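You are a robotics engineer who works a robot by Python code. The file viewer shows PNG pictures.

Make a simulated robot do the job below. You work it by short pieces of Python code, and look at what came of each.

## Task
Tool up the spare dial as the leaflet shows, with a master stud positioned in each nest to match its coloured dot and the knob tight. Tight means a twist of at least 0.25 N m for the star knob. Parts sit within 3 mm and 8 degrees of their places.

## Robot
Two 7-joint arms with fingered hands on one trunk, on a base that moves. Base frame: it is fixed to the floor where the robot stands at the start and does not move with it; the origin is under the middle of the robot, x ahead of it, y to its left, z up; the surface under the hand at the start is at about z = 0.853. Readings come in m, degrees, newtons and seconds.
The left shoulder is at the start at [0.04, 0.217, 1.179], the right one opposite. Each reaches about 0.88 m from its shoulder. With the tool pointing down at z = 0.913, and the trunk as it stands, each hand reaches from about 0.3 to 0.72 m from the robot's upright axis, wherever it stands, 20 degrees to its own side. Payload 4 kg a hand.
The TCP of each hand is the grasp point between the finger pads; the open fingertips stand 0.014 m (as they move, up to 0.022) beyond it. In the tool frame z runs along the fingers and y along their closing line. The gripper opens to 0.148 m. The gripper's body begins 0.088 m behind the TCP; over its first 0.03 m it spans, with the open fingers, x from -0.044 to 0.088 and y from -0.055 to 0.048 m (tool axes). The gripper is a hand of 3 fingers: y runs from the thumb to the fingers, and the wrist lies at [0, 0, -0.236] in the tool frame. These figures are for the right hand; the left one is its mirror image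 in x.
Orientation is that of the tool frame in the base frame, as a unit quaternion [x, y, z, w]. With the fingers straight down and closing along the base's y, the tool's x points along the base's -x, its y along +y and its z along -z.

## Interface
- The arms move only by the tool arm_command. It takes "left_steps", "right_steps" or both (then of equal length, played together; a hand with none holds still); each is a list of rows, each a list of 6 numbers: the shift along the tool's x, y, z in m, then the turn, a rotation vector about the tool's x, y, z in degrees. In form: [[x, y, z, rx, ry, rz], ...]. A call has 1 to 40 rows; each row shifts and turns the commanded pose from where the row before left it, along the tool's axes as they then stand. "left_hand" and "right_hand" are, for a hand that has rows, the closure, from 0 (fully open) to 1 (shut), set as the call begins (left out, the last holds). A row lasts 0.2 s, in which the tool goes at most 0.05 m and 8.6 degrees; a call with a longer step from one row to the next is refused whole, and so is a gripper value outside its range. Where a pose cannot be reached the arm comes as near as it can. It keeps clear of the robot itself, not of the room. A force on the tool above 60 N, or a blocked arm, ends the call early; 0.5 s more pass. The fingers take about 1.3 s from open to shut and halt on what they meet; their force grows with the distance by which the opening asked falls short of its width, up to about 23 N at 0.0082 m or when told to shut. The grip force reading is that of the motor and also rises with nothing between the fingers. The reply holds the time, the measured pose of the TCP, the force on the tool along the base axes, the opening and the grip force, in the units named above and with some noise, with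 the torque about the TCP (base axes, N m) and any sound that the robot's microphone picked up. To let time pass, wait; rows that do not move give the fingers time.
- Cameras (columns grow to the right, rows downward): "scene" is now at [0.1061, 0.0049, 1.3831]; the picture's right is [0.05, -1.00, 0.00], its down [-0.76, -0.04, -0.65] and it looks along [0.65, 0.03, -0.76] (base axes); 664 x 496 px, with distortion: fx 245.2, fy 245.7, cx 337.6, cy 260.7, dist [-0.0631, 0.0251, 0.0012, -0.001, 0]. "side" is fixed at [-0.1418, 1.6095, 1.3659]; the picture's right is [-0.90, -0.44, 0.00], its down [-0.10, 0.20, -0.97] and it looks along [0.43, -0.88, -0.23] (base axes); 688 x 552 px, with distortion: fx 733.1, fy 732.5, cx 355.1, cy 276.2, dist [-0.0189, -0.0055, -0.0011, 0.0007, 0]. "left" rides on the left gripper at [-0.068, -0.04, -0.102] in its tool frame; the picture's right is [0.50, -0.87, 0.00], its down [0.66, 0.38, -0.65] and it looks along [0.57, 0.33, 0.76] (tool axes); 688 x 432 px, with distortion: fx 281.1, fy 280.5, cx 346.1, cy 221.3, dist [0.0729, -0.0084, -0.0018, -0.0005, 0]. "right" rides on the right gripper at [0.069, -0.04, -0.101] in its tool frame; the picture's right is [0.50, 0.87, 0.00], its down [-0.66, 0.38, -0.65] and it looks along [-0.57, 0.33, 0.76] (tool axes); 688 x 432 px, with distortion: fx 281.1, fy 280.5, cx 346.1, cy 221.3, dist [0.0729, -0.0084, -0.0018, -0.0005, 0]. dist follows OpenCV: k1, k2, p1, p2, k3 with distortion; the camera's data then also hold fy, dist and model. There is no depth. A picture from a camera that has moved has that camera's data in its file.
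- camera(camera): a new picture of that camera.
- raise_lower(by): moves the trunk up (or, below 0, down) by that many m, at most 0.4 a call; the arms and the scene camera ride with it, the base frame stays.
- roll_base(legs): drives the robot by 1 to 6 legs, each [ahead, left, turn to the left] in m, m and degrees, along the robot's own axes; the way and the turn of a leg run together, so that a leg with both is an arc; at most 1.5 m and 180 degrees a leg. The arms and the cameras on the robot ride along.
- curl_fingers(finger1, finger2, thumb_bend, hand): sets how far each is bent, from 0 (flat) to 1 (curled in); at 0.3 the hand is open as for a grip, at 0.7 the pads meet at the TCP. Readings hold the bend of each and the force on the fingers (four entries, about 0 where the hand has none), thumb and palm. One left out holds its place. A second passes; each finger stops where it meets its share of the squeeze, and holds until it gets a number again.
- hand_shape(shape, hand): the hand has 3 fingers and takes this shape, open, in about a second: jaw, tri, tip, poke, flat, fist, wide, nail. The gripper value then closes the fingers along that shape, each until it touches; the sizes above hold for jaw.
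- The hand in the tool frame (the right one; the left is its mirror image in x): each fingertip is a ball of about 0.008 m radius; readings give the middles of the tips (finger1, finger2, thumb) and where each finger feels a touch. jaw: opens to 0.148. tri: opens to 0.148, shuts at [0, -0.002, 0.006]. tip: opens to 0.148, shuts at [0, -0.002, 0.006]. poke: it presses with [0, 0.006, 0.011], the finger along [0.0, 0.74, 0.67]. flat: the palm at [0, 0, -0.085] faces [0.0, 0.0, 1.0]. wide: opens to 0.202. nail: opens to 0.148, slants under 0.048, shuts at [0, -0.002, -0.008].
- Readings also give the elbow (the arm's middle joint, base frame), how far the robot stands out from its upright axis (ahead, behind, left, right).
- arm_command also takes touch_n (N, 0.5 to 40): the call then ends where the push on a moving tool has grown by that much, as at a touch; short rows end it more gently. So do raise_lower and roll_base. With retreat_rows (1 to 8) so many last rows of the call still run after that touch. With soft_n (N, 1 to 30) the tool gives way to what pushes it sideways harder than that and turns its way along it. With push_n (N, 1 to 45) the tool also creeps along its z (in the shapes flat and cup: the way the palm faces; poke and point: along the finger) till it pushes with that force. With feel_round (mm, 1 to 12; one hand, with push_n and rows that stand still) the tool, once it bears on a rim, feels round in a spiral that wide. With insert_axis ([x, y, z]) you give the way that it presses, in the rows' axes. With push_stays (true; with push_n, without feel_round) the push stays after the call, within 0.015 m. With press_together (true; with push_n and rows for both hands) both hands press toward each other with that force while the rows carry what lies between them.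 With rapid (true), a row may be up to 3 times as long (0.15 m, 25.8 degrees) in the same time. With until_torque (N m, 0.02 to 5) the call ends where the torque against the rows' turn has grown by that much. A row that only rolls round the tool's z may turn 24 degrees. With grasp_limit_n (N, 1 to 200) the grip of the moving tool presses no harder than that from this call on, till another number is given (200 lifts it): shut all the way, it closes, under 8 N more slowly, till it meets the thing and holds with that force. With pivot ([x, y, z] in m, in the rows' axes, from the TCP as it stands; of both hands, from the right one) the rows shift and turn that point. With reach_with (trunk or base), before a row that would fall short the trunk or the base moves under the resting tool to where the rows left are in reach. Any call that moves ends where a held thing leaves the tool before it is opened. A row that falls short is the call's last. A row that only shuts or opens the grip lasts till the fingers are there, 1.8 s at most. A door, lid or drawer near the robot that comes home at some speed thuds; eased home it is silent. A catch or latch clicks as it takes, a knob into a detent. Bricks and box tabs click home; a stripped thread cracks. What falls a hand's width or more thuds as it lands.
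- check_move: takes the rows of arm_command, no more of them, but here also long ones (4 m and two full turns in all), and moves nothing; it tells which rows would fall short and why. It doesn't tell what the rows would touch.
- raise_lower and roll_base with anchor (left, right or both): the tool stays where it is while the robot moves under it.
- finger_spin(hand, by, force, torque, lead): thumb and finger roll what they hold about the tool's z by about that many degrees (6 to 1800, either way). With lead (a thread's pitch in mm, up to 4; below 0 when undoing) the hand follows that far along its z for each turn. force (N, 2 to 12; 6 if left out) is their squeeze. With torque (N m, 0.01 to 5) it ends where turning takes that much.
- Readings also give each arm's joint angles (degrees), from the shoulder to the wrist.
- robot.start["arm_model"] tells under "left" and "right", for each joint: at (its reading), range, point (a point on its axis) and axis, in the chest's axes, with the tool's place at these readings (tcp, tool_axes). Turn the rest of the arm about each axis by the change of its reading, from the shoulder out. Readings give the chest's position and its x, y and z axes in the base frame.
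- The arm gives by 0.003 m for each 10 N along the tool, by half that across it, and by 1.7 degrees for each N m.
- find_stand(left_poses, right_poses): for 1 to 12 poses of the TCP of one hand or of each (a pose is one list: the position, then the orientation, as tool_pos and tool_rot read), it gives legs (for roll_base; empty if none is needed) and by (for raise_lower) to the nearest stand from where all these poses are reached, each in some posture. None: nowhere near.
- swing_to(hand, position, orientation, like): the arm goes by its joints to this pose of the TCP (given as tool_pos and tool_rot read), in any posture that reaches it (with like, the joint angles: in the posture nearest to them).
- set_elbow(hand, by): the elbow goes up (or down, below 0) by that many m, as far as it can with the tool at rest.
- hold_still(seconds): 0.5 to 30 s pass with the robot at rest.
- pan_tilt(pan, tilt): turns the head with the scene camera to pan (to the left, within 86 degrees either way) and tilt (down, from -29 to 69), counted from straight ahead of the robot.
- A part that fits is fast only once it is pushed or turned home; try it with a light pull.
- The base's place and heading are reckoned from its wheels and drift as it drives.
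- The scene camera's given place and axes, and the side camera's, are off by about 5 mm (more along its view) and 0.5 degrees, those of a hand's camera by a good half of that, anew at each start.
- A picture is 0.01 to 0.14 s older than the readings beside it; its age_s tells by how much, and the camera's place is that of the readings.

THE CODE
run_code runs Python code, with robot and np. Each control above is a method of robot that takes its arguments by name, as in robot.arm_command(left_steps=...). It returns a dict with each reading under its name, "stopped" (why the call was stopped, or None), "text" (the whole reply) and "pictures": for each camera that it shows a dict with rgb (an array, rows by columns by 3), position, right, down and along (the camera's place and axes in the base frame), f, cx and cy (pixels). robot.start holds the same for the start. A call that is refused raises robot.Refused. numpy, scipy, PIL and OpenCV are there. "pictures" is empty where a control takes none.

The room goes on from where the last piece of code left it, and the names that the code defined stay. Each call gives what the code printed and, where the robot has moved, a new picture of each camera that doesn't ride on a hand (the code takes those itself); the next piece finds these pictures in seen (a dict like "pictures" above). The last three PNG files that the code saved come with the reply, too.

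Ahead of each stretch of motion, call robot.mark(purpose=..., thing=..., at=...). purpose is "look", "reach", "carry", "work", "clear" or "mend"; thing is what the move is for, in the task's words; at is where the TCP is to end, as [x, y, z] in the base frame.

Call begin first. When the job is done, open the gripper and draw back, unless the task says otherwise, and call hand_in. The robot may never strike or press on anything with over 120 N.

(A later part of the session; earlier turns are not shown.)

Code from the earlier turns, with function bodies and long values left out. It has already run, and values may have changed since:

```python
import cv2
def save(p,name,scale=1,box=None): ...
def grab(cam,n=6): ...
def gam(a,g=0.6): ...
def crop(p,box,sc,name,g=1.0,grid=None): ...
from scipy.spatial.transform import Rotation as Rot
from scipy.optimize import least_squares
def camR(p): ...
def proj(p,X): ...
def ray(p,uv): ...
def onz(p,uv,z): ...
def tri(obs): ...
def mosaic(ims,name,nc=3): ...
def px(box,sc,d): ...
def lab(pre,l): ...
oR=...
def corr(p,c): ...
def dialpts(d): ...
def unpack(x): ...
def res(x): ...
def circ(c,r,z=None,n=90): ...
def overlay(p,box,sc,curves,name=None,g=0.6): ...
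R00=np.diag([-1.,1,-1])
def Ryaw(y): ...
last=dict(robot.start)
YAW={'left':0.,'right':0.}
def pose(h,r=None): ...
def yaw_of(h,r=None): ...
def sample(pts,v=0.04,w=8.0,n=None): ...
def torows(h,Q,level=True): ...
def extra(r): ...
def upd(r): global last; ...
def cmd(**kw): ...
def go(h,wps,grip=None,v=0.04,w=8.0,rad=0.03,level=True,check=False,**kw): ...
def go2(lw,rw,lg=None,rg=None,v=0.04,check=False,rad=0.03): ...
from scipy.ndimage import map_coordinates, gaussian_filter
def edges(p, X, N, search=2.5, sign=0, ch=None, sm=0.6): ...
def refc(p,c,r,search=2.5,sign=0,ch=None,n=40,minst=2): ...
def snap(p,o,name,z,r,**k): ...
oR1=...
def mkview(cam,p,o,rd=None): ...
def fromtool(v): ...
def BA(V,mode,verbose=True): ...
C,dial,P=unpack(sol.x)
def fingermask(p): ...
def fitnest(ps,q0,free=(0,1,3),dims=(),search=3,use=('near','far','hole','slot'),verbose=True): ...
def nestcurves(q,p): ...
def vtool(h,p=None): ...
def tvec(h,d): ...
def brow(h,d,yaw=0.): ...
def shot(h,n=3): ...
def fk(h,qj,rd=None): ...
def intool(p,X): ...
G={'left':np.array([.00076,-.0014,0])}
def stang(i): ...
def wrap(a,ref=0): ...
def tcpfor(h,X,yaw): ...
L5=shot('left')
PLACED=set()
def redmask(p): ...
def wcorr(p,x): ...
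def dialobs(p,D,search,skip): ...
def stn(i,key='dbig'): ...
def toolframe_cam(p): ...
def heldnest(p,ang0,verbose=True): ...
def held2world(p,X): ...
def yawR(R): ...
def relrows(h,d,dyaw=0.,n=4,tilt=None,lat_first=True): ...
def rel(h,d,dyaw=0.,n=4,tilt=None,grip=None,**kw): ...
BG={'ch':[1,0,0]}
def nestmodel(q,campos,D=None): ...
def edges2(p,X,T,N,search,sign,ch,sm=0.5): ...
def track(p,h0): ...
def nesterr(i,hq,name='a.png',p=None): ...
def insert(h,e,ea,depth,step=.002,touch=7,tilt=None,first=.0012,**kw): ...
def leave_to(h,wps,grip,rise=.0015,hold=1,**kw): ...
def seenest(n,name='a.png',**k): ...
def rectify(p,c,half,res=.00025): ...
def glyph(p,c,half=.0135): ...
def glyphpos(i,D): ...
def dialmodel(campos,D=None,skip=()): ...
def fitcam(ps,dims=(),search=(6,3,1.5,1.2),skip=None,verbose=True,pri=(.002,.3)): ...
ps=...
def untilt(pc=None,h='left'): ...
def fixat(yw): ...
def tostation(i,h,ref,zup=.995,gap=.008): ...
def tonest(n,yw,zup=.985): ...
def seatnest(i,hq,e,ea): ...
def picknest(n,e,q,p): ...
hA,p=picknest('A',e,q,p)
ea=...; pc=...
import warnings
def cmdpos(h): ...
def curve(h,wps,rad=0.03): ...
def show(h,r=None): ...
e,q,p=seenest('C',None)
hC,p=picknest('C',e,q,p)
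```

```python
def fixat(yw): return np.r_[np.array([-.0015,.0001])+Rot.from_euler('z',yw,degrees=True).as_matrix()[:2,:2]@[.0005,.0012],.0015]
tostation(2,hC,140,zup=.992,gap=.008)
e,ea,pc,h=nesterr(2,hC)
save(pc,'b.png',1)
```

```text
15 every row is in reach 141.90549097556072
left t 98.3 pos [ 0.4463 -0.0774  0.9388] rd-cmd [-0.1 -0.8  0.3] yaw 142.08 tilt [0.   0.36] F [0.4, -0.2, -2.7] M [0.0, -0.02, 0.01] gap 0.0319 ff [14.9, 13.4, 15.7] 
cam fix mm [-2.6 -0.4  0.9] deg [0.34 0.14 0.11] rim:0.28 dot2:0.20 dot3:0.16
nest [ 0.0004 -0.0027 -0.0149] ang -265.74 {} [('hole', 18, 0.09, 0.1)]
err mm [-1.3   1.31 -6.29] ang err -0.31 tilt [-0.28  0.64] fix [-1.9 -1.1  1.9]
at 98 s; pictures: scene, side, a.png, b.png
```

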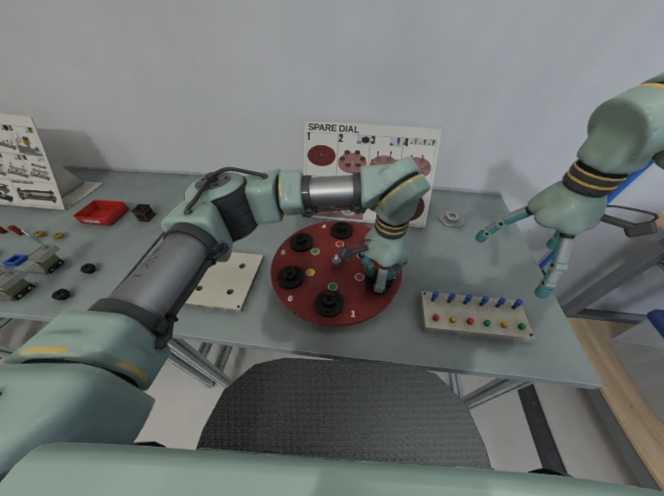

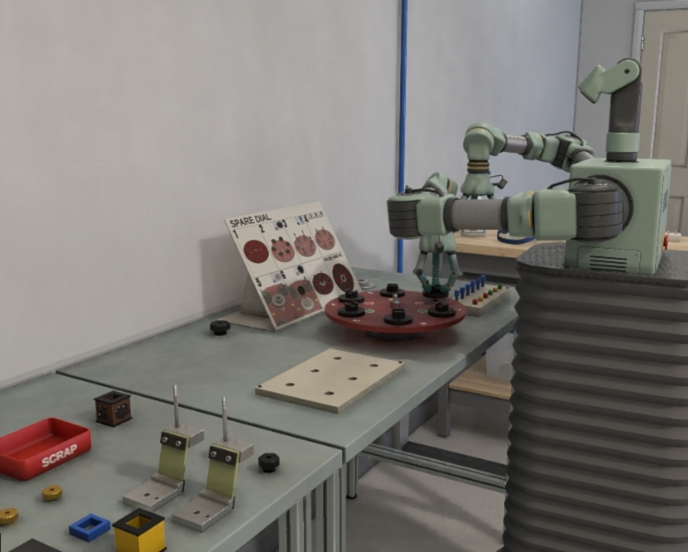

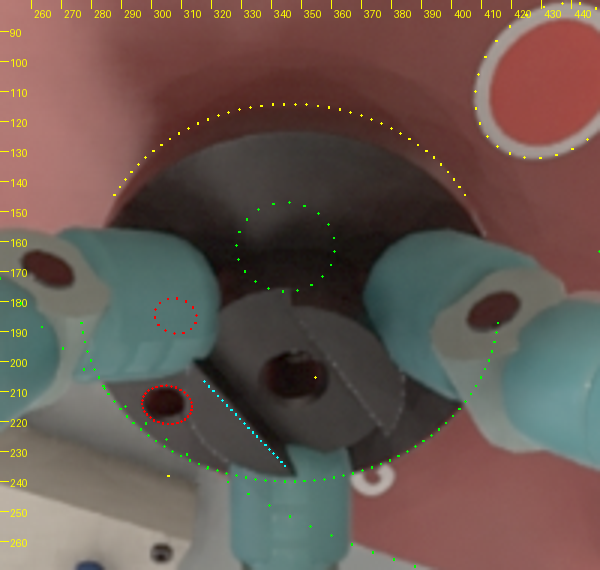

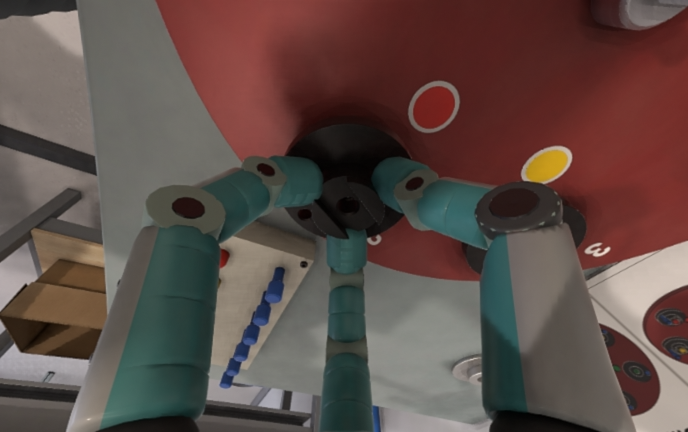

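```python
def lag(h): d=(pose(h)[0]-cmdpos(h))*.7; d[2]=0; return d
e,ea,pc,h=seatnest(2,hC,e+lag('left'),ea)
```

```text
left t 100.9 pos [ 0.4466 -0.0764  0.9261] rd-cmd [ 1.3 -0.6  1.5] yaw 141.57 tilt [-0.1  0.4] F [-2.6, 1.2, -1.6] M [0.05, -0.07, 0.0] gap 0.0318 ff [16.9, 13.1, 17.5] stop: stopped in row 9 (left hand): the force on the tool changed by as much as was asked; the c
down mm 12.7 of 16.4
cam fix mm [-3.  -0.2  1.2] deg [ 0.35  0.19 -0.03] rim:0.26 dot2:0.19 dot3:0.19 g3:0.11
nest [ 0.0008 -0.0029 -0.0149] ang -265.74 {} [('hole', 22, 0.08, 0.09)]
err mm [ 0.62 -0.74  6.83] ang err 0.34 tilt [-0.34  0.82] fix [-3.9 -0.6  1.4]
pin hole off by mm: tang 1.08 rad 0.27
at 101 s; pictures: scene, side
```

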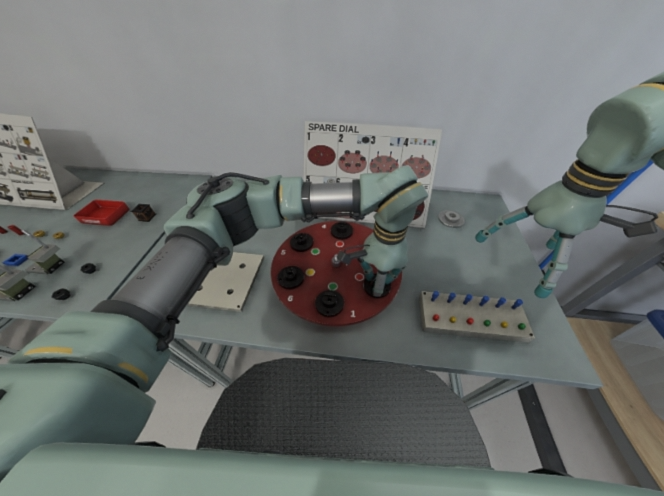

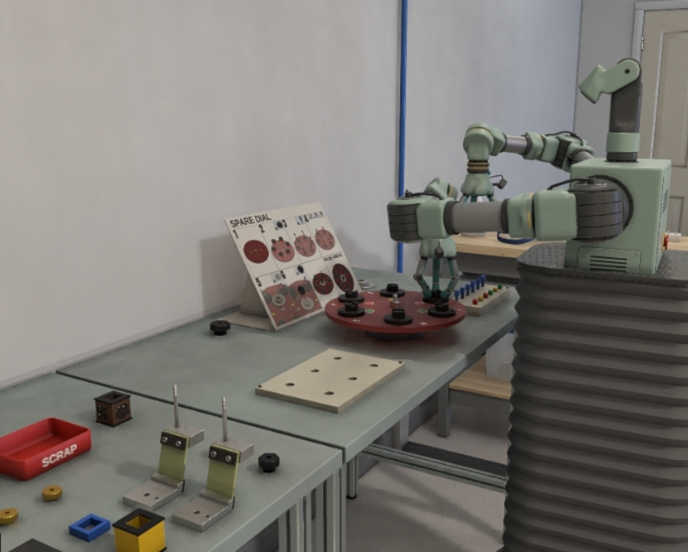

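```python
PLACED.add(2)
L5c=ps[0]; R1c=ps[2]; L7c=pc; R0c=ps[1]
def T_(o): X,r=tri(o); print(X,[tuple(x) for x in r]); return X
crop(L5,(550,90,688,215),7,'a.png',.7,10)
u1=T_([(L5c,(1187/2-.5,241/2-.5)),(R1c,oR1['u1']),(R0c,oR['u1'])])
for i in range(1,7): print(i,P['pin%d'%i])
crop(L7c,(200,225,330,395),5,'b.png',.7,10)
```

```text
[ 0.4548 -0.2017  0.8672] [(np.float64(-0.71), np.float64(0.59)), (np.float64(-0.12), np.float64(-0.03)), (np.float64(-0.31), np.float64(-0.15))]
1 [ 0.4365 -0.2187  0.8967]
2 [ 0.4341 -0.2586  0.8967]
3 [ 0.4312 -0.2982  0.8967]
4 [ 0.4286 -0.338   0.8967]
5 [ 0.4257 -0.3779  0.8968]
6 [ 0.4227 -0.4178  0.8968]
at 101 s; pictures: a.png, b.png
```

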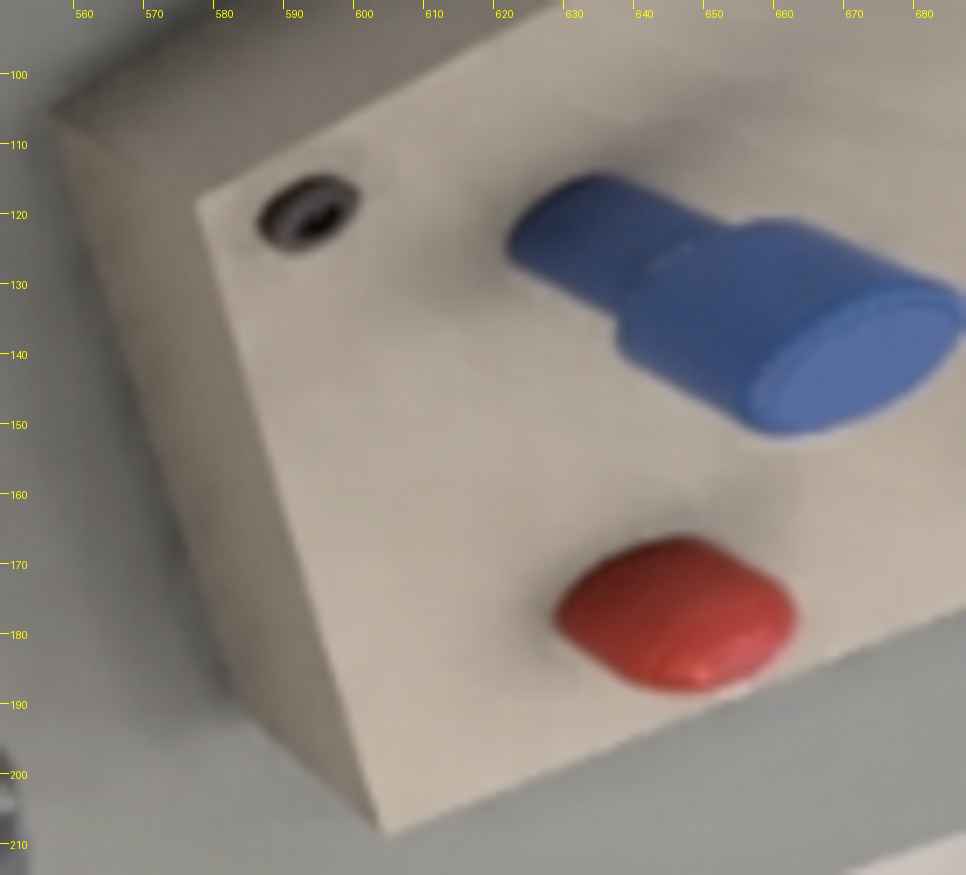

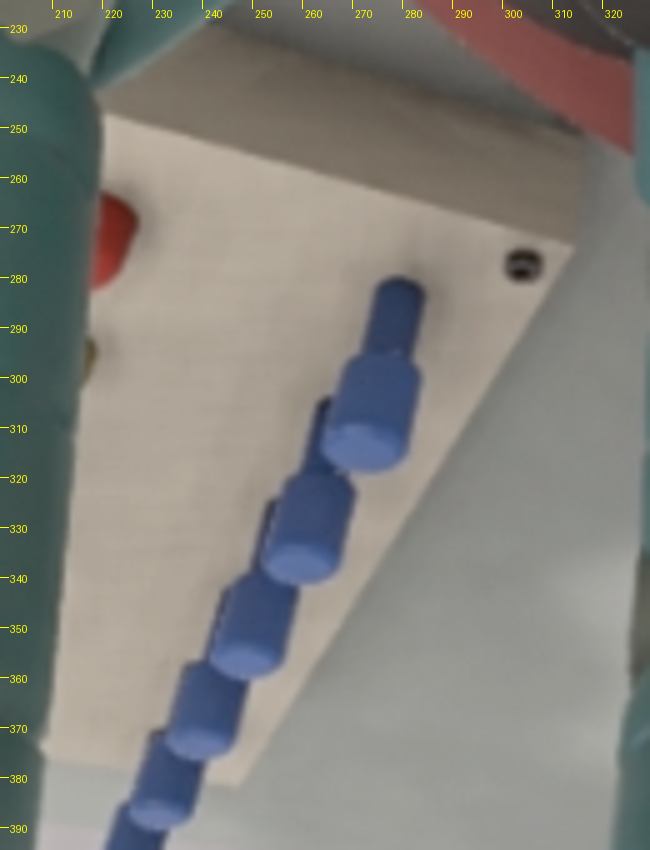

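```python
def leave2(lw,rw,lg,rg,hold=2,v=.04,rad=.04,pre='left'):
    cl,cr=curve('left',lw,rad),curve('right',rw,rad); n=max(len(sample(cl,v)),len(sample(cr,v)))-1
    Q={'left':sample(cl,v,n=n),'right':sample(cr,v,n=n)}
    for h in Q:
        q=Q[h]; pr=[q[0]+[0,0,(.0015*(k+1)/hold if h==pre else 0),0] for k in range(hold)]
        if h==pre: q[1,2]=max(q[1,2],pr[-1][2]+.002)
        Q[h]=np.array([q[0]]+pr+list(q[1:]))
    a={h+'_steps':torows(h,Q[h]) for h in Q}; txt=robot.check_move(**a)['text'].split('\n')[0]; print(n,txt)
    if 'every row' not in txt: raise Exception(txt)
    for h in Q: YAW[h]=Q[h][-1,3]
    if lg is not None: a['left_hand']=lg
    if rg is not None: a['right_hand']=rg
    cmd(**a); show('left'); show('right')
p=pose('left')[0]; y0=yaw_of('left'); t=P['pin1']
robot.mark(purpose='reach',thing='first blue pin (left hand clears)',at=[float(t[0]),float(t[1]),.895])
leave2([[p[0],p[1],1.0,y0],[.50,.38,1.01,120]],[[t[0]+.001,t[1],.99,26],[t[0]+.001,t[1],.935,26]],.70,.81)
print(last['right_joint angles'],last['right_fingertips'])
R3=shot('right'); L8=shot('left'); save(R3,'a.png',2); save(L8,'b.png',1)
```

```text
15 every row is in reach
left t 107.7 pos [0.498  0.3793 1.0083] rd-cmd [ 0.  -1.8  0.4] yaw 120.25 tilt [-0.33 -0.34] F [-0.1, 0.4, -0.9] M [-0.01, 0.01, -0.04] gap 0.0447 ff [0.0, 0.1, 0.0] 
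right t 107.7 pos [ 0.4383 -0.2177  0.9346] rd-cmd [0.7 1.5 0.1] yaw 25.88 tilt [-0.14  0.09] F [0.2, -0.3, -0.3] M [0.0, 0.02, 0.01] gap 0.0277 ff [0.0, 0.0, 0.0] 
[92.0, 47.8, -95.1, 117.2, -123.1, 104.0, 101.0] [[0.0193, 0.0105, 0.0063], [-0.0199, 0.0107, 0.0065], [-0.0002, -0.0211, 0.0057]]
at 108 s; pictures: scene, side, a.png, b.png
```

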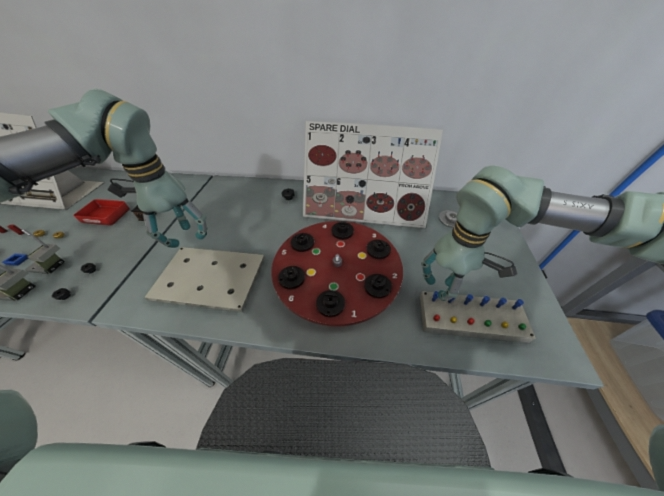

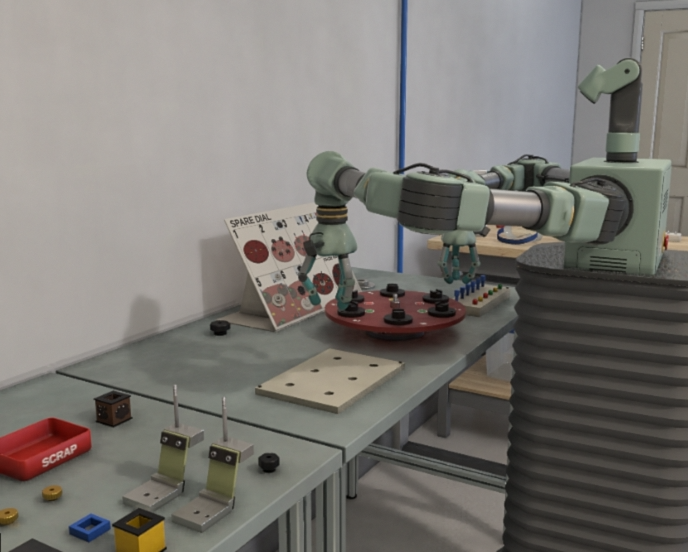

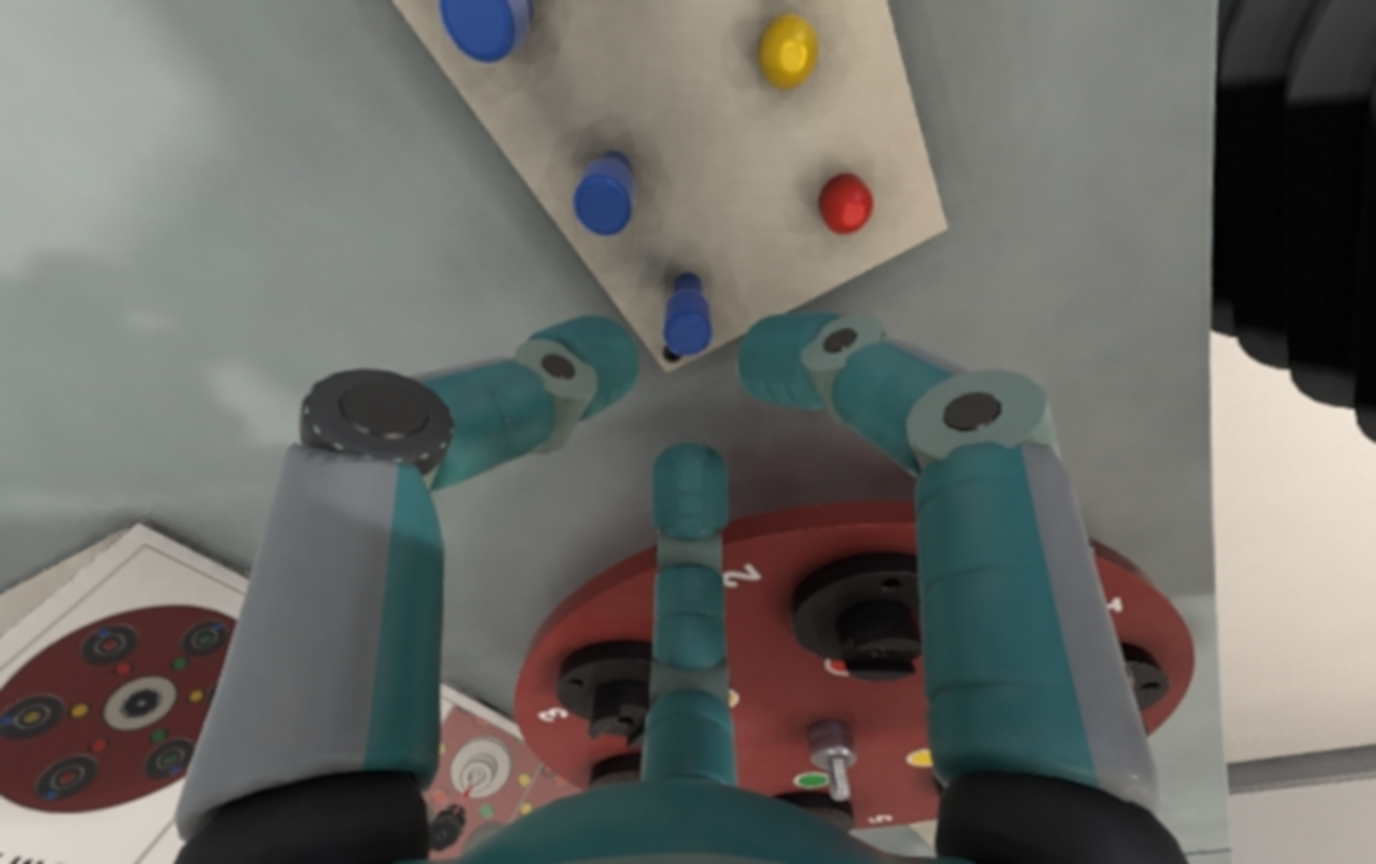

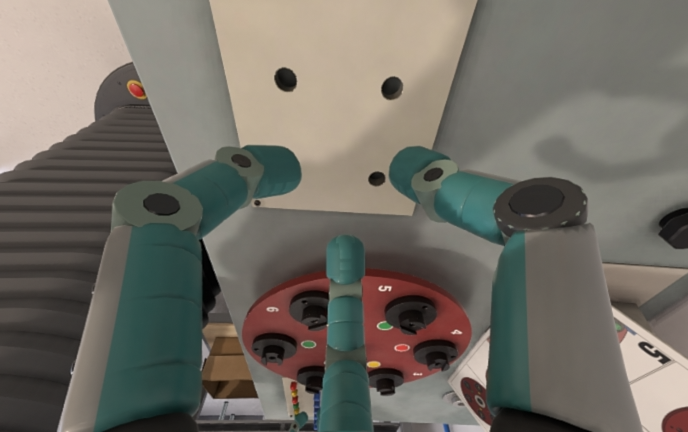

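```python
from scipy.spatial import ConvexHull
from scipy.ndimage import spline_filter
def basis(ax):
    ax=np.array(ax,float)/np.linalg.norm(ax); a=np.cross([0,1.,0],ax); a/=np.linalg.norm(a); return a,np.cross(ax,a),ax
def revpts(base,ax,prof,K,ph):
    a,b,ax=basis(ax); hr=prof[K[:,0]]*(1-K[:,2:3].astype(float)/100)+prof[K[:,1]]*(K[:,2:3]/100.)
    return base+hr[:,:1]*ax+hr[:,1:]*(np.cos(ph)[:,None]*a+np.sin(ph)[:,None]*b)
def revsil(p,base,ax,prof,segs,step=1.5):
    ph0=np.linspace(0,2*np.pi,72,endpoint=False); hulls=[]; out=[]
    for sg in segs:
        K=np.array([[k,k,0] for k in sg for _ in ph0]); ph=np.tile(ph0,len(sg)); uv=proj(p,revpts(base,ax,prof,K,ph)); H=ConvexHull(uv); hulls.append(H); v=H.vertices; pts=[]; acc=0
        for i,j in zip(v,np.roll(v,-1)):
            d=uv[j]-uv[i]; L=np.linalg.norm(d); n=np.array([d[1],-d[0]])/L
            if K[i,0]!=K[j,0]:
                for t in np.arange(step/2,L,step)/L: pts.append((K[i,0],K[j,0],int(t*100),ph[i],*n))
            else:
                acc+=L
                if acc>=step: acc=0; pts.append((K[i,0],K[i,0],0,ph[i]+((ph[j]-ph[i]+np.pi)%(2*np.pi)-np.pi)/2,*n))
        out.append(np.array(pts))
    A=[]
    for s,o in enumerate(out):
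        uv=proj(p,revpts(base,ax,prof,o[:,:3].astype(int),o[:,3])); keep=np.ones(len(o),bool)
        for t,H in enumerate(hulls):
            if t!=s: keep&=(uv@H.equations[:,:2].T+H.equations[:,2]).max(1)>1.0
        A.append(o[keep])
    o=np.concatenate(A); return o[:,:3].astype(int),o[:,3],o[:,4:6]
def edgeuv(p,uv,n,search,ch=None,sign=0):
    cache=p.setdefault('cache',{})
    if 'lin' not in cache: cache['lin']=[spline_filter(gaussian_filter((p['rgb'][...,k]/255.)**2.2,.5),3) for k in range(3)]
    H,W=p['rgb'].shape[:2]; s=np.arange(-search-.5,search+.51,.125); Q=uv[:,None,:]+s[None,:,None]*n[:,None,:]
    v=np.stack([map_coordinates(g,[np.clip(Q[...,1],0,H-1),np.clip(Q[...,0],0,W-1)],order=3,mode='nearest',prefilter=False) for g in cache['lin']],-1)
    d=v[:,8:]-v[:,:-8]; d=np.linalg.norm(d,axis=-1)/1.5 if ch is None else (d@np.array(ch,float))*sign
    k=d.argmax(1); I=np.arange(len(k)); st=d.max(1)*255/2.2*np.maximum(v[I,k+4].mean(-1),2e-3)**(1/2.2-1); s2=s[4:-4]
    ok=(k>0)&(k<len(s2)-1)&(uv[:,0]>3)&(uv[:,1]>3)&(uv[:,0]<W-4)&(uv[:,1]<H-4)
    if 'tmask' not in p:
        a=gaussian_filter(p['rgb'].astype(float),(1,1,0)); m=(a[...,1]>a[...,0]*1.22+2)&(np.abs(a[...,2]-a[...,1])<.16*a[...,1]+2)
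        m=cv2.morphologyEx(m.astype(np.uint8),cv2.MORPH_OPEN,np.ones((5,5),np.uint8)); p['tmask']=cv2.dilate(m,np.ones((7,7),np.uint8))>0
    ok&=~p['tmask'][np.clip(uv[:,1].round().astype(int),0,H-1),np.clip(uv[:,0].round().astype(int),0,W-1)]
    return uv+s2[k][:,None]*n,st*ok
def fitrev(ps,model,x0,free,search=(5,2.5,1.5,1.2),ch=None,sign=0,minst=3,prior=None,verbose=True,use=None):
    # model(x)->(base,axis,profile,segs)
    x=dict(x0)
    for it,sr in enumerate(search):
        ob=[]
        for p in ps:
            b,ax,pr,sg=model(x); K,ph,n=revsil(p,b,ax,pr,sg); uv=proj(p,revpts(b,ax,pr,K,ph)); e,st=edgeuv(p,uv,n,sr,ch,sign); ok=st>minst
            if use is not None: ok&=use(K,uv)
            ob.append((p,K[ok],ph[ok],n[ok],e[ok]))
        def f(v,pri=True):
            y=dict(x); y.update(zip(free,v)); b,ax,pr,sg=model(y)
            r=[np.sum((proj(p,revpts(b,ax,pr,K,ph))-e)*n,1) for p,K,ph,n,e in ob if len(K)]
            if prior and pri: r.append(np.array([(y[k]-x0[k])/s*.6 for k,s in prior.items()]))
            return np.concatenate(r)
        s=least_squares(f,[x[k] for k in free],loss='soft_l1' if it==0 else 'cauchy',f_scale=[1,.6,.35,.3][min(it,3)],x_scale=1e-3); x.update(zip(free,map(float,s.x)))
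    r=f(s.x,False); x['res']=float(np.median(np.abs(r))); x['n']=len(r)
    if verbose: print({k:round(x[k],4) for k in free},'n',len(r),'res %.2f'%x['res'])
    return x
def revcurve(p,model,x): b,ax,pr,sg=model(x); K,ph,n=revsil(p,b,ax,pr,sg); return revpts(b,ax,pr,K,ph)
PD=dict(rh=.007,lh=.016,rn=.0047,ln=.033,c=.001,rs=.003,L=.052,ct=.001)
def pinmodel(x):
    pr=np.array([[0,x['rh']-x['c']],[-x['c'],x['rh']],[-x['lh'],x['rh']],[-x['lh'],x['rn']],[-x['ln'],x['rn']],[-x['ln'],x['rs']],[-x['L']+x['ct']*1.5,x['rs']],[-x['L'],x['rs']-x['ct']]])
    return np.array([x['x'],x['y'],x['z']]),[x.get('tx',0),x.get('ty',0),1],pr,[[0,1,2],[3,4]]+([[5,6,7]] if x.get('shank') else [])
R3c=fitcam([R3],skip=PLACED)[0][0]
x=fitrev([L5c,L7c,R1c],pinmodel,dict(PD,x=.4365,y=-.2187,z=.897),['x','y','z','rh','lh','rn','ln'],ch=[1,0,0],sign=1)
for p in (L5c,L7c,R1c,R3,R3c): fitrev([p],pinmodel,x,['x','y','z'],ch=[1,0,0],sign=1)
mosaic([overlay(p,np.r_[proj(p,[x['x'],x['y'],.88])[0]-40,proj(p,[x['x'],x['y'],.88])[0]+40],5,[revcurve(p,pinmodel,x)]) for p in (L5c,L7c,R3)],'a.png')
```

```text
cam fix mm [-0.7 -0.2  1.3] deg [-0.16 -0.1  -0.12] rim:0.28 dot5:0.36 dot6:0.27 g5:0.24
{'x': 0.4361, 'y': -0.2194, 'z': 0.8975, 'rh': 0.007, 'lh': 0.0146, 'rn': 0.0048, 'ln': 0.032} n 160 res 0.10
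{'x': 0.4361, 'y': -0.2193, 'z': 0.8975} n 83 res 0.06
{'x': 0.436, 'y': -0.2188, 'z': 0.8971} n 49 res 0.08
{'x': 0.4372, 'y': -0.2165, 'z': 0.8954} n 35 res 0.07
{'x': 0.4369, 'y': -0.2172, 'z': 0.8958} n 54 res 0.09
{'x': 0.4365, 'y': -0.218, 'z': 0.8973} n 54 res 0.14
cell 400 400
at 108 s; pictures: a.png
```

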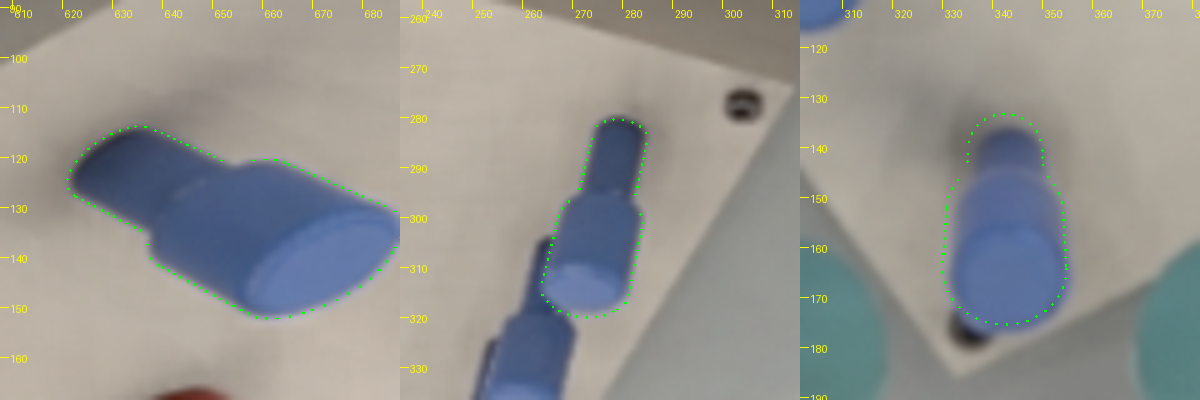

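```python
PD.update(rh=.007,lh=.0146,rn=.0048,ln=.032)
G['right']=np.zeros(3)
def seepin(x0,name=None,gz=-.002):
    p=shot('right'); x=fitrev([p],pinmodel,dict(PD,**{k:x0[k] for k in 'xyz'}),['x','y','z'],search=(8,3,1.5,1.2),ch=[1,0,0],sign=1,prior={'z':.002})
    t,R=p['vt']; e=np.array([x['x'],x['y'],x['z']+gz])-(t+R@G['right']); print('err mm',(e*1000).round(2),'vt-rd',((t-p['rd'][0])*1000).round(1))
    if name: u=proj(p,[x['x'],x['y'],x['z']-.01])[0]; overlay(p,np.r_[u-50,u+50],5,[revcurve(p,pinmodel,x)],name)
    return e,x,p
e,x,p=seepin(dict(x=.4369,y=-.2172,z=.8965))
rel('right',e+lag('right'),n=4)
e,x,p=seepin(x,'a.png')
```

```text
{'x': 0.437, 'y': -0.2171, 'z': 0.8954} n 54 res 0.16
err mm [  0.07   0.19 -42.37] vt-rd [-1.4  0.4  1.2]
right t 108.9 pos [ 0.4376 -0.2175  0.8918] rd-cmd [-0.7  0.4 -0.2] yaw 25.77 tilt [-0.11 -0.03] F [0.2, -0.3, 0.3] M [0.05, -0.01, 0.03] gap 0.0277 ff [0.1, 0.1, 0.0] 
{'x': 0.4373, 'y': -0.2153, 'z': 0.8933} n 67 res 0.45
err mm [ 0.82  0.42 -1.72] vt-rd [-1.1  1.8  1.2]
at 109 s; pictures: scene, side, a.png
```

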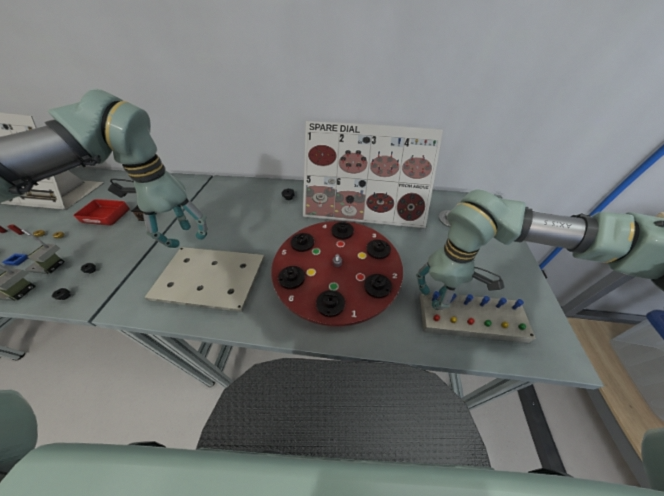

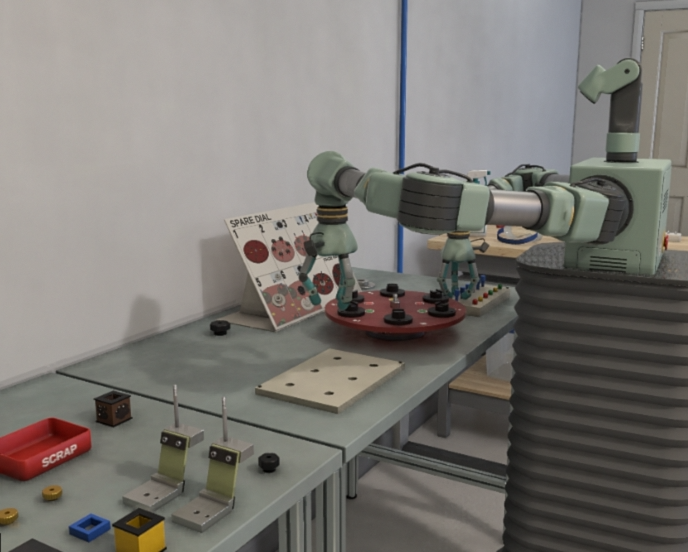

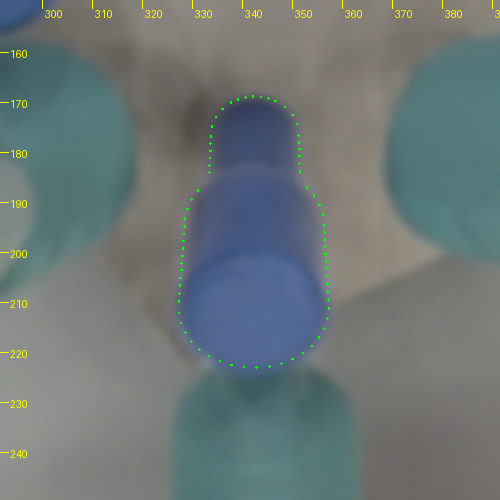

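```python
rel('right',[.0006,0,.004],n=2)
cmd(right_steps=[[0]*6]*2,right_hand=0.97,grasp_limit_n=12); show('right'); print(last['right_fingertips'])
R4=shot('right')
robot.mark(purpose='carry',thing='blue pin to nest 3',at=[.577,-.105,.943])
r=cmd(right_steps=[brow('right',[0,0,d]) for d in (.004,.007,.009,.01,.006)]); show('right')
R5=shot('right'); D3=corr(grab('side',8),C['side'])
u=proj(D3,pose('right')[0])[0]
mosaic([crop(R4,(295,120,395,245),4,None,.6,10),crop(R5,(295,120,395,245),4,None,.6,10),crop(D3,tuple(int(v) for v in (u[0]-20,u[1]-10,u[0]+20,u[1]+35)),11,None,.6,10)],'a.png')
```

```text
right t 109.7 pos [ 0.4377 -0.2175  0.8958] rd-cmd [-1.3  0.3 -0.2] yaw 25.77 tilt [-0.25  0.06] F [-1.0, 0.0, 0.1] M [0.02, 0.01, -0.01] gap 0.0277 ff [0.0, 0.0, 0.0] 
right t 110.8 pos [ 0.4378 -0.2175  0.8958] rd-cmd [-1.6  0.6 -0.2] yaw 25.77 tilt [-0.25  0.06] F [-0.7, 0.4, 0.1] M [-0.04, 0.04, -0.01] gap 0.0123 ff [6.7, 6.6, 7.2] 
[[0.0112, 0.0076, 0.0046], [-0.0101, 0.0062, 0.0059], [-0.0001, -0.0122, 0.005]]
right t 112.8 pos [ 0.4393 -0.2158  0.933 ] rd-cmd [-0.2  1.8  0.8] yaw 25.77 tilt [-0.25  0.06] F [0.0, -0.3, -0.1] M [-0.01, 0.04, 0.01] gap 0.0123 ff [6.5, 6.1, 7.0] 
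cell 440 500
at 113 s; pictures: scene, side, a.png
```

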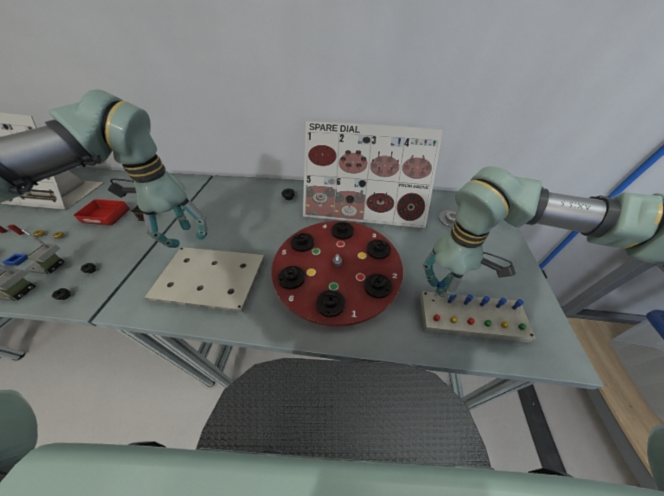

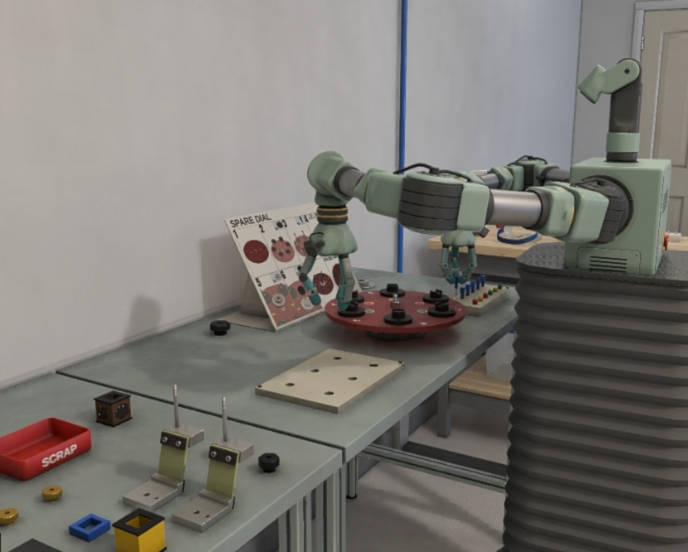

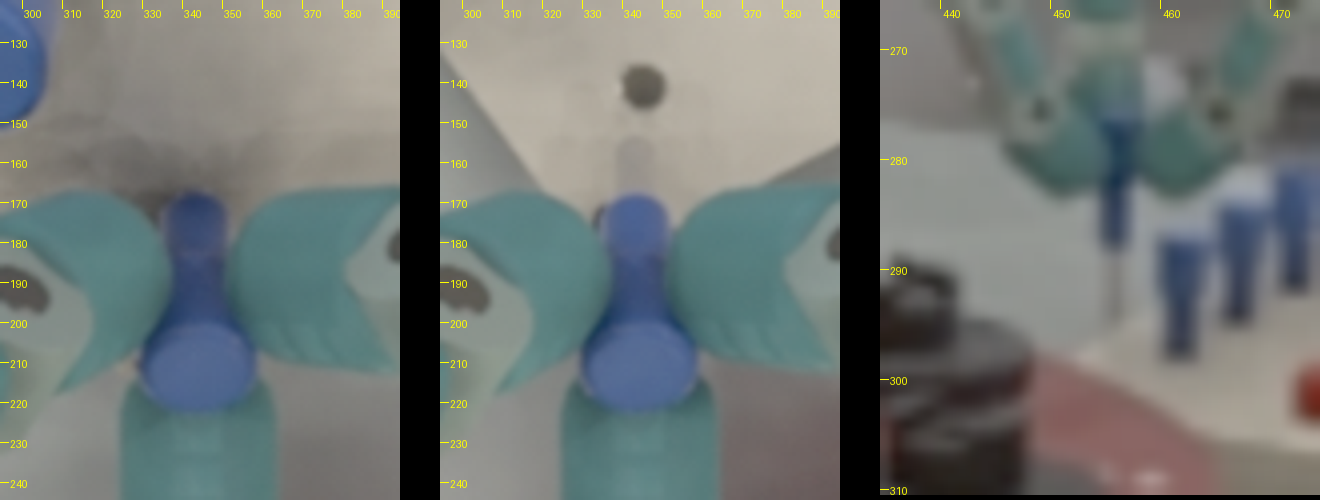

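```python
PD.update(L=.051,rs=.0029)
def heldpin(p,x0=None,shank=False,free=('x','y','z'),verbose=True,**k):
    x0=x0 or dict(PD,x=0,y=0,z=0,tx=0,ty=0); x0=dict(x0,shank=shank)
    return fitrev([toolframe_cam(p)],pinmodel,x0,list(free),search=(4,2,1.5,1.2),ch=[-.6,-.4,1],sign=-1,verbose=verbose,**k)
for p in (R4,R5): hp=heldpin(p)
tc=toolframe_cam(R5); a1=overlay(tc,(305,135,385,235),5,[revcurve(tc,pinmodel,dict(hp,shank=True))])
ZF=dial[2]+.010
def topin(i,hp,yw,zup=1.0,gap=.010,key='dsm',zt=None,L=None,thing='blue pin'):
    L=L or PD['L']; tip=np.array([hp['x'],hp['y'],hp['z']-L]); t=stn(i,key); t[2]=zt or ZF; t=t-Ryaw(yw)@R00@tip+[0,0,gap]-fixr(yw)
    p=cmdpos('right'); y0=yaw_of('right'); wps=[[p[0],p[1],zup,y0+(yw-y0)*.08],[t[0],t[1],zup,yw-(yw-y0)*.04],[*t,yw]]
    rows=torows('right',sample(curve('right',wps,.035))); txt=robot.check_move(right_steps=rows)['text'].split('\n')[0]; print(len(rows),txt,yw)
    if 'every row' not in txt: raise Exception(txt)
    robot.mark(purpose='carry',thing='%s to nest %d'%(thing,i),at=[float(t[0]),float(t[1]),float(t[2]-gap-.019)])
    go('right',wps,rad=.035)
def fixr(yw): return np.array([-.0015,0,.0015])
topin(3,hp,26.,zup=.992,gap=.012)
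R6=shot('right',5); R6c=fitcam([R6])[0][0]; print((R6c['vt'][0]-R6['rd'][0])*1000)
a2=crop(R6,(295,90,395,235),5,None,.55,10); mosaic([a1,a2],'a.png',2); save(R6,'b.png',1)
```

```text
{'x': -0.0009, 'y': -0.0002, 'z': 0.0017} n 14 res 0.17
{'x': -0.0008, 'y': -0.0002, 'z': 0.0015} n 16 res 0.08
8 every row is in reach 26.0
right t 115.0 pos [ 0.5765 -0.1041  0.9697] rd-cmd [-2.3  0.7 -1.7] yaw 26.24 tilt [-0.11 -0.03] F [-1.1, 0.8, -0.6] M [0.04, 0.02, 0.02] gap 0.0126 ff [6.8, 5.8, 7.9] 
cam fix mm [-0.5 -2.2  1.1] deg [-0.09  0.13  0.02] rim:0.16 dot1:0.17 dot2:0.08 dot4:0.20 dot6:0.16
[-0.9885 -0.5211  0.8864]
cell 500 725
at 115 s; pictures: scene, side, a.png, b.png
```

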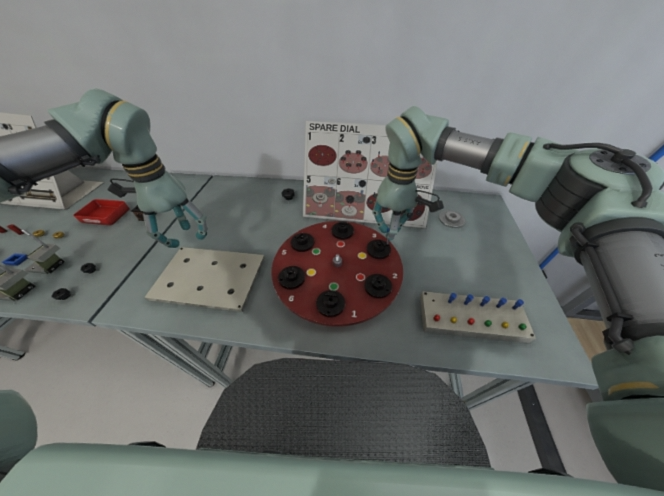

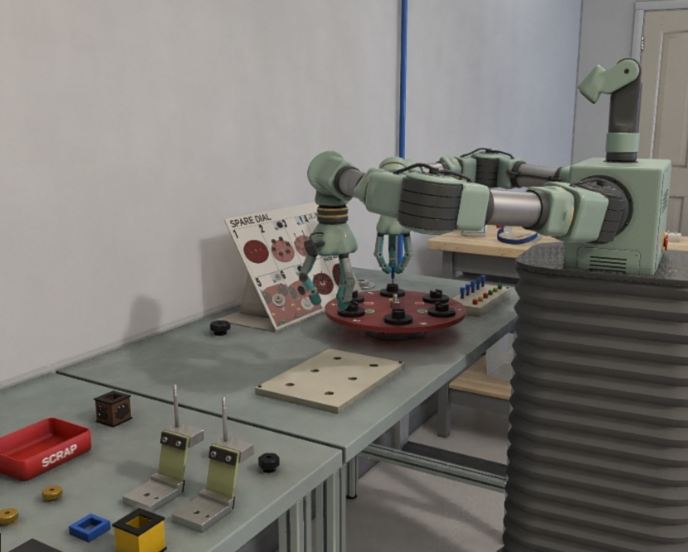

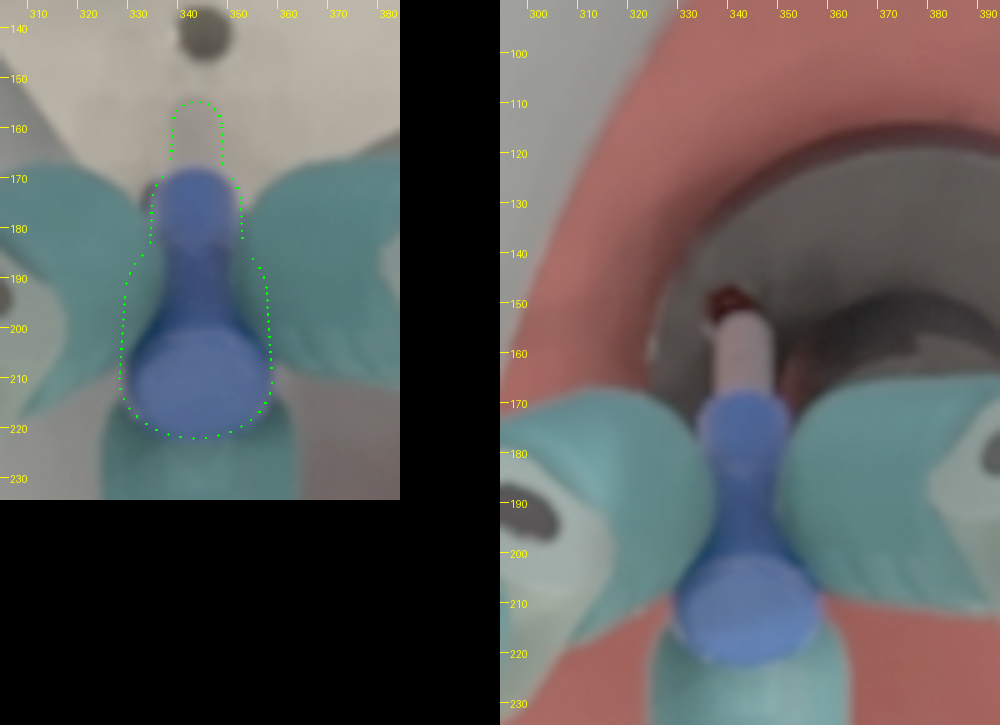

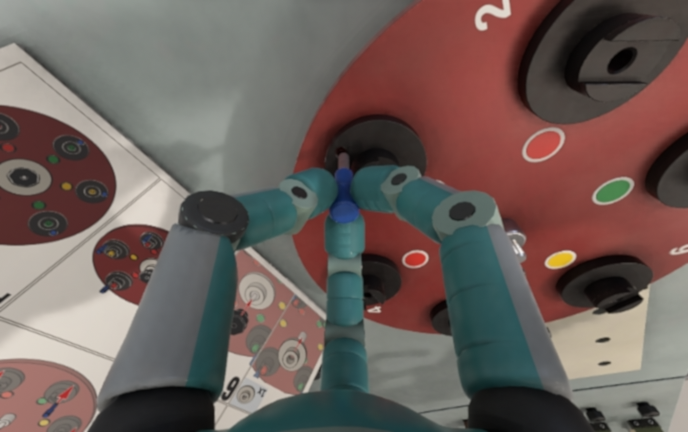

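```python
D4=corr(grab('side',12),C['side']); L9=shot('left',6); L9=fitcam([L9])[0][0]; S4=corr(grab('scene',10),C['scene'])
top=held2world(R6c,[hp['x'],hp['y'],hp['z']]); xw=dict(PD,x=top[0],y=top[1],z=top[2],shank=True,L=.055); print(top)
def around(p,X,hw,hh=None):
    u=proj(p,X)[0]; hh=hh or hw; return tuple(int(v) for v in (u[0]-hw,u[1]-hh,u[0]+hw,u[1]+hh))
mosaic([overlay(p,around(p,top-[0,0,.035],14,20),14,[revcurve(p,pinmodel,xw)[::2]],None,.6) for p in (D4,L9,S4)],'a.png')
BG['ch']=[1,0,0]
q3,_=fitnest([R6c],[*stn(3)[:2],ZF,np.radians(stang(3))],free=(0,1),use=('near','far')); print((q3[:3]-stn(3))*1000)
q2,_=fitnest([R6c],[*stn(2)[:2],ZF,np.radians(stang(2))],free=(0,1,2,3)); print((q2[:3]-stn(2))*1000,stang(2))
overlay(R6c,(320,130,380,185),12,[circ(stn(3,'dsm'),.0042,ZF,40),circ(stn(3,'dsm'),.0032,ZF-.001,40),revcurve(R6c,pinmodel,xw)],'b.png',.5)
```

```text
cam fix mm [-3.4 -1.1 -0.7] deg [ 0.16 -0.12  0.03] rim:0.19 dot1:0.29 dot3:0.08 dot4:0.30 dot5:0.20 g3:0.01 g4:0.07 g5:0.06 g6:0.04
[ 0.5749 -0.1051  0.9721]
cell 392 560
nest [ 0.5659 -0.0827  0.911 ] ang 296.17 {} [('near', 36, -0.05, 0.07), ('far', 8, -0.1, 0.1)]
[ 0.1142 -0.1798 10.    ]
nest [ 0.4455 -0.0752  0.9123] ang 234.35 {} [('near', 25, -0.04, 0.08), ('far', 37, 0.08, 0.08), ('slot', 20, -0.23, 0.23)]
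[ 1.161  -0.7426 11.2761] 236.1681635163491
at 115 s; pictures: a.png, b.png
```

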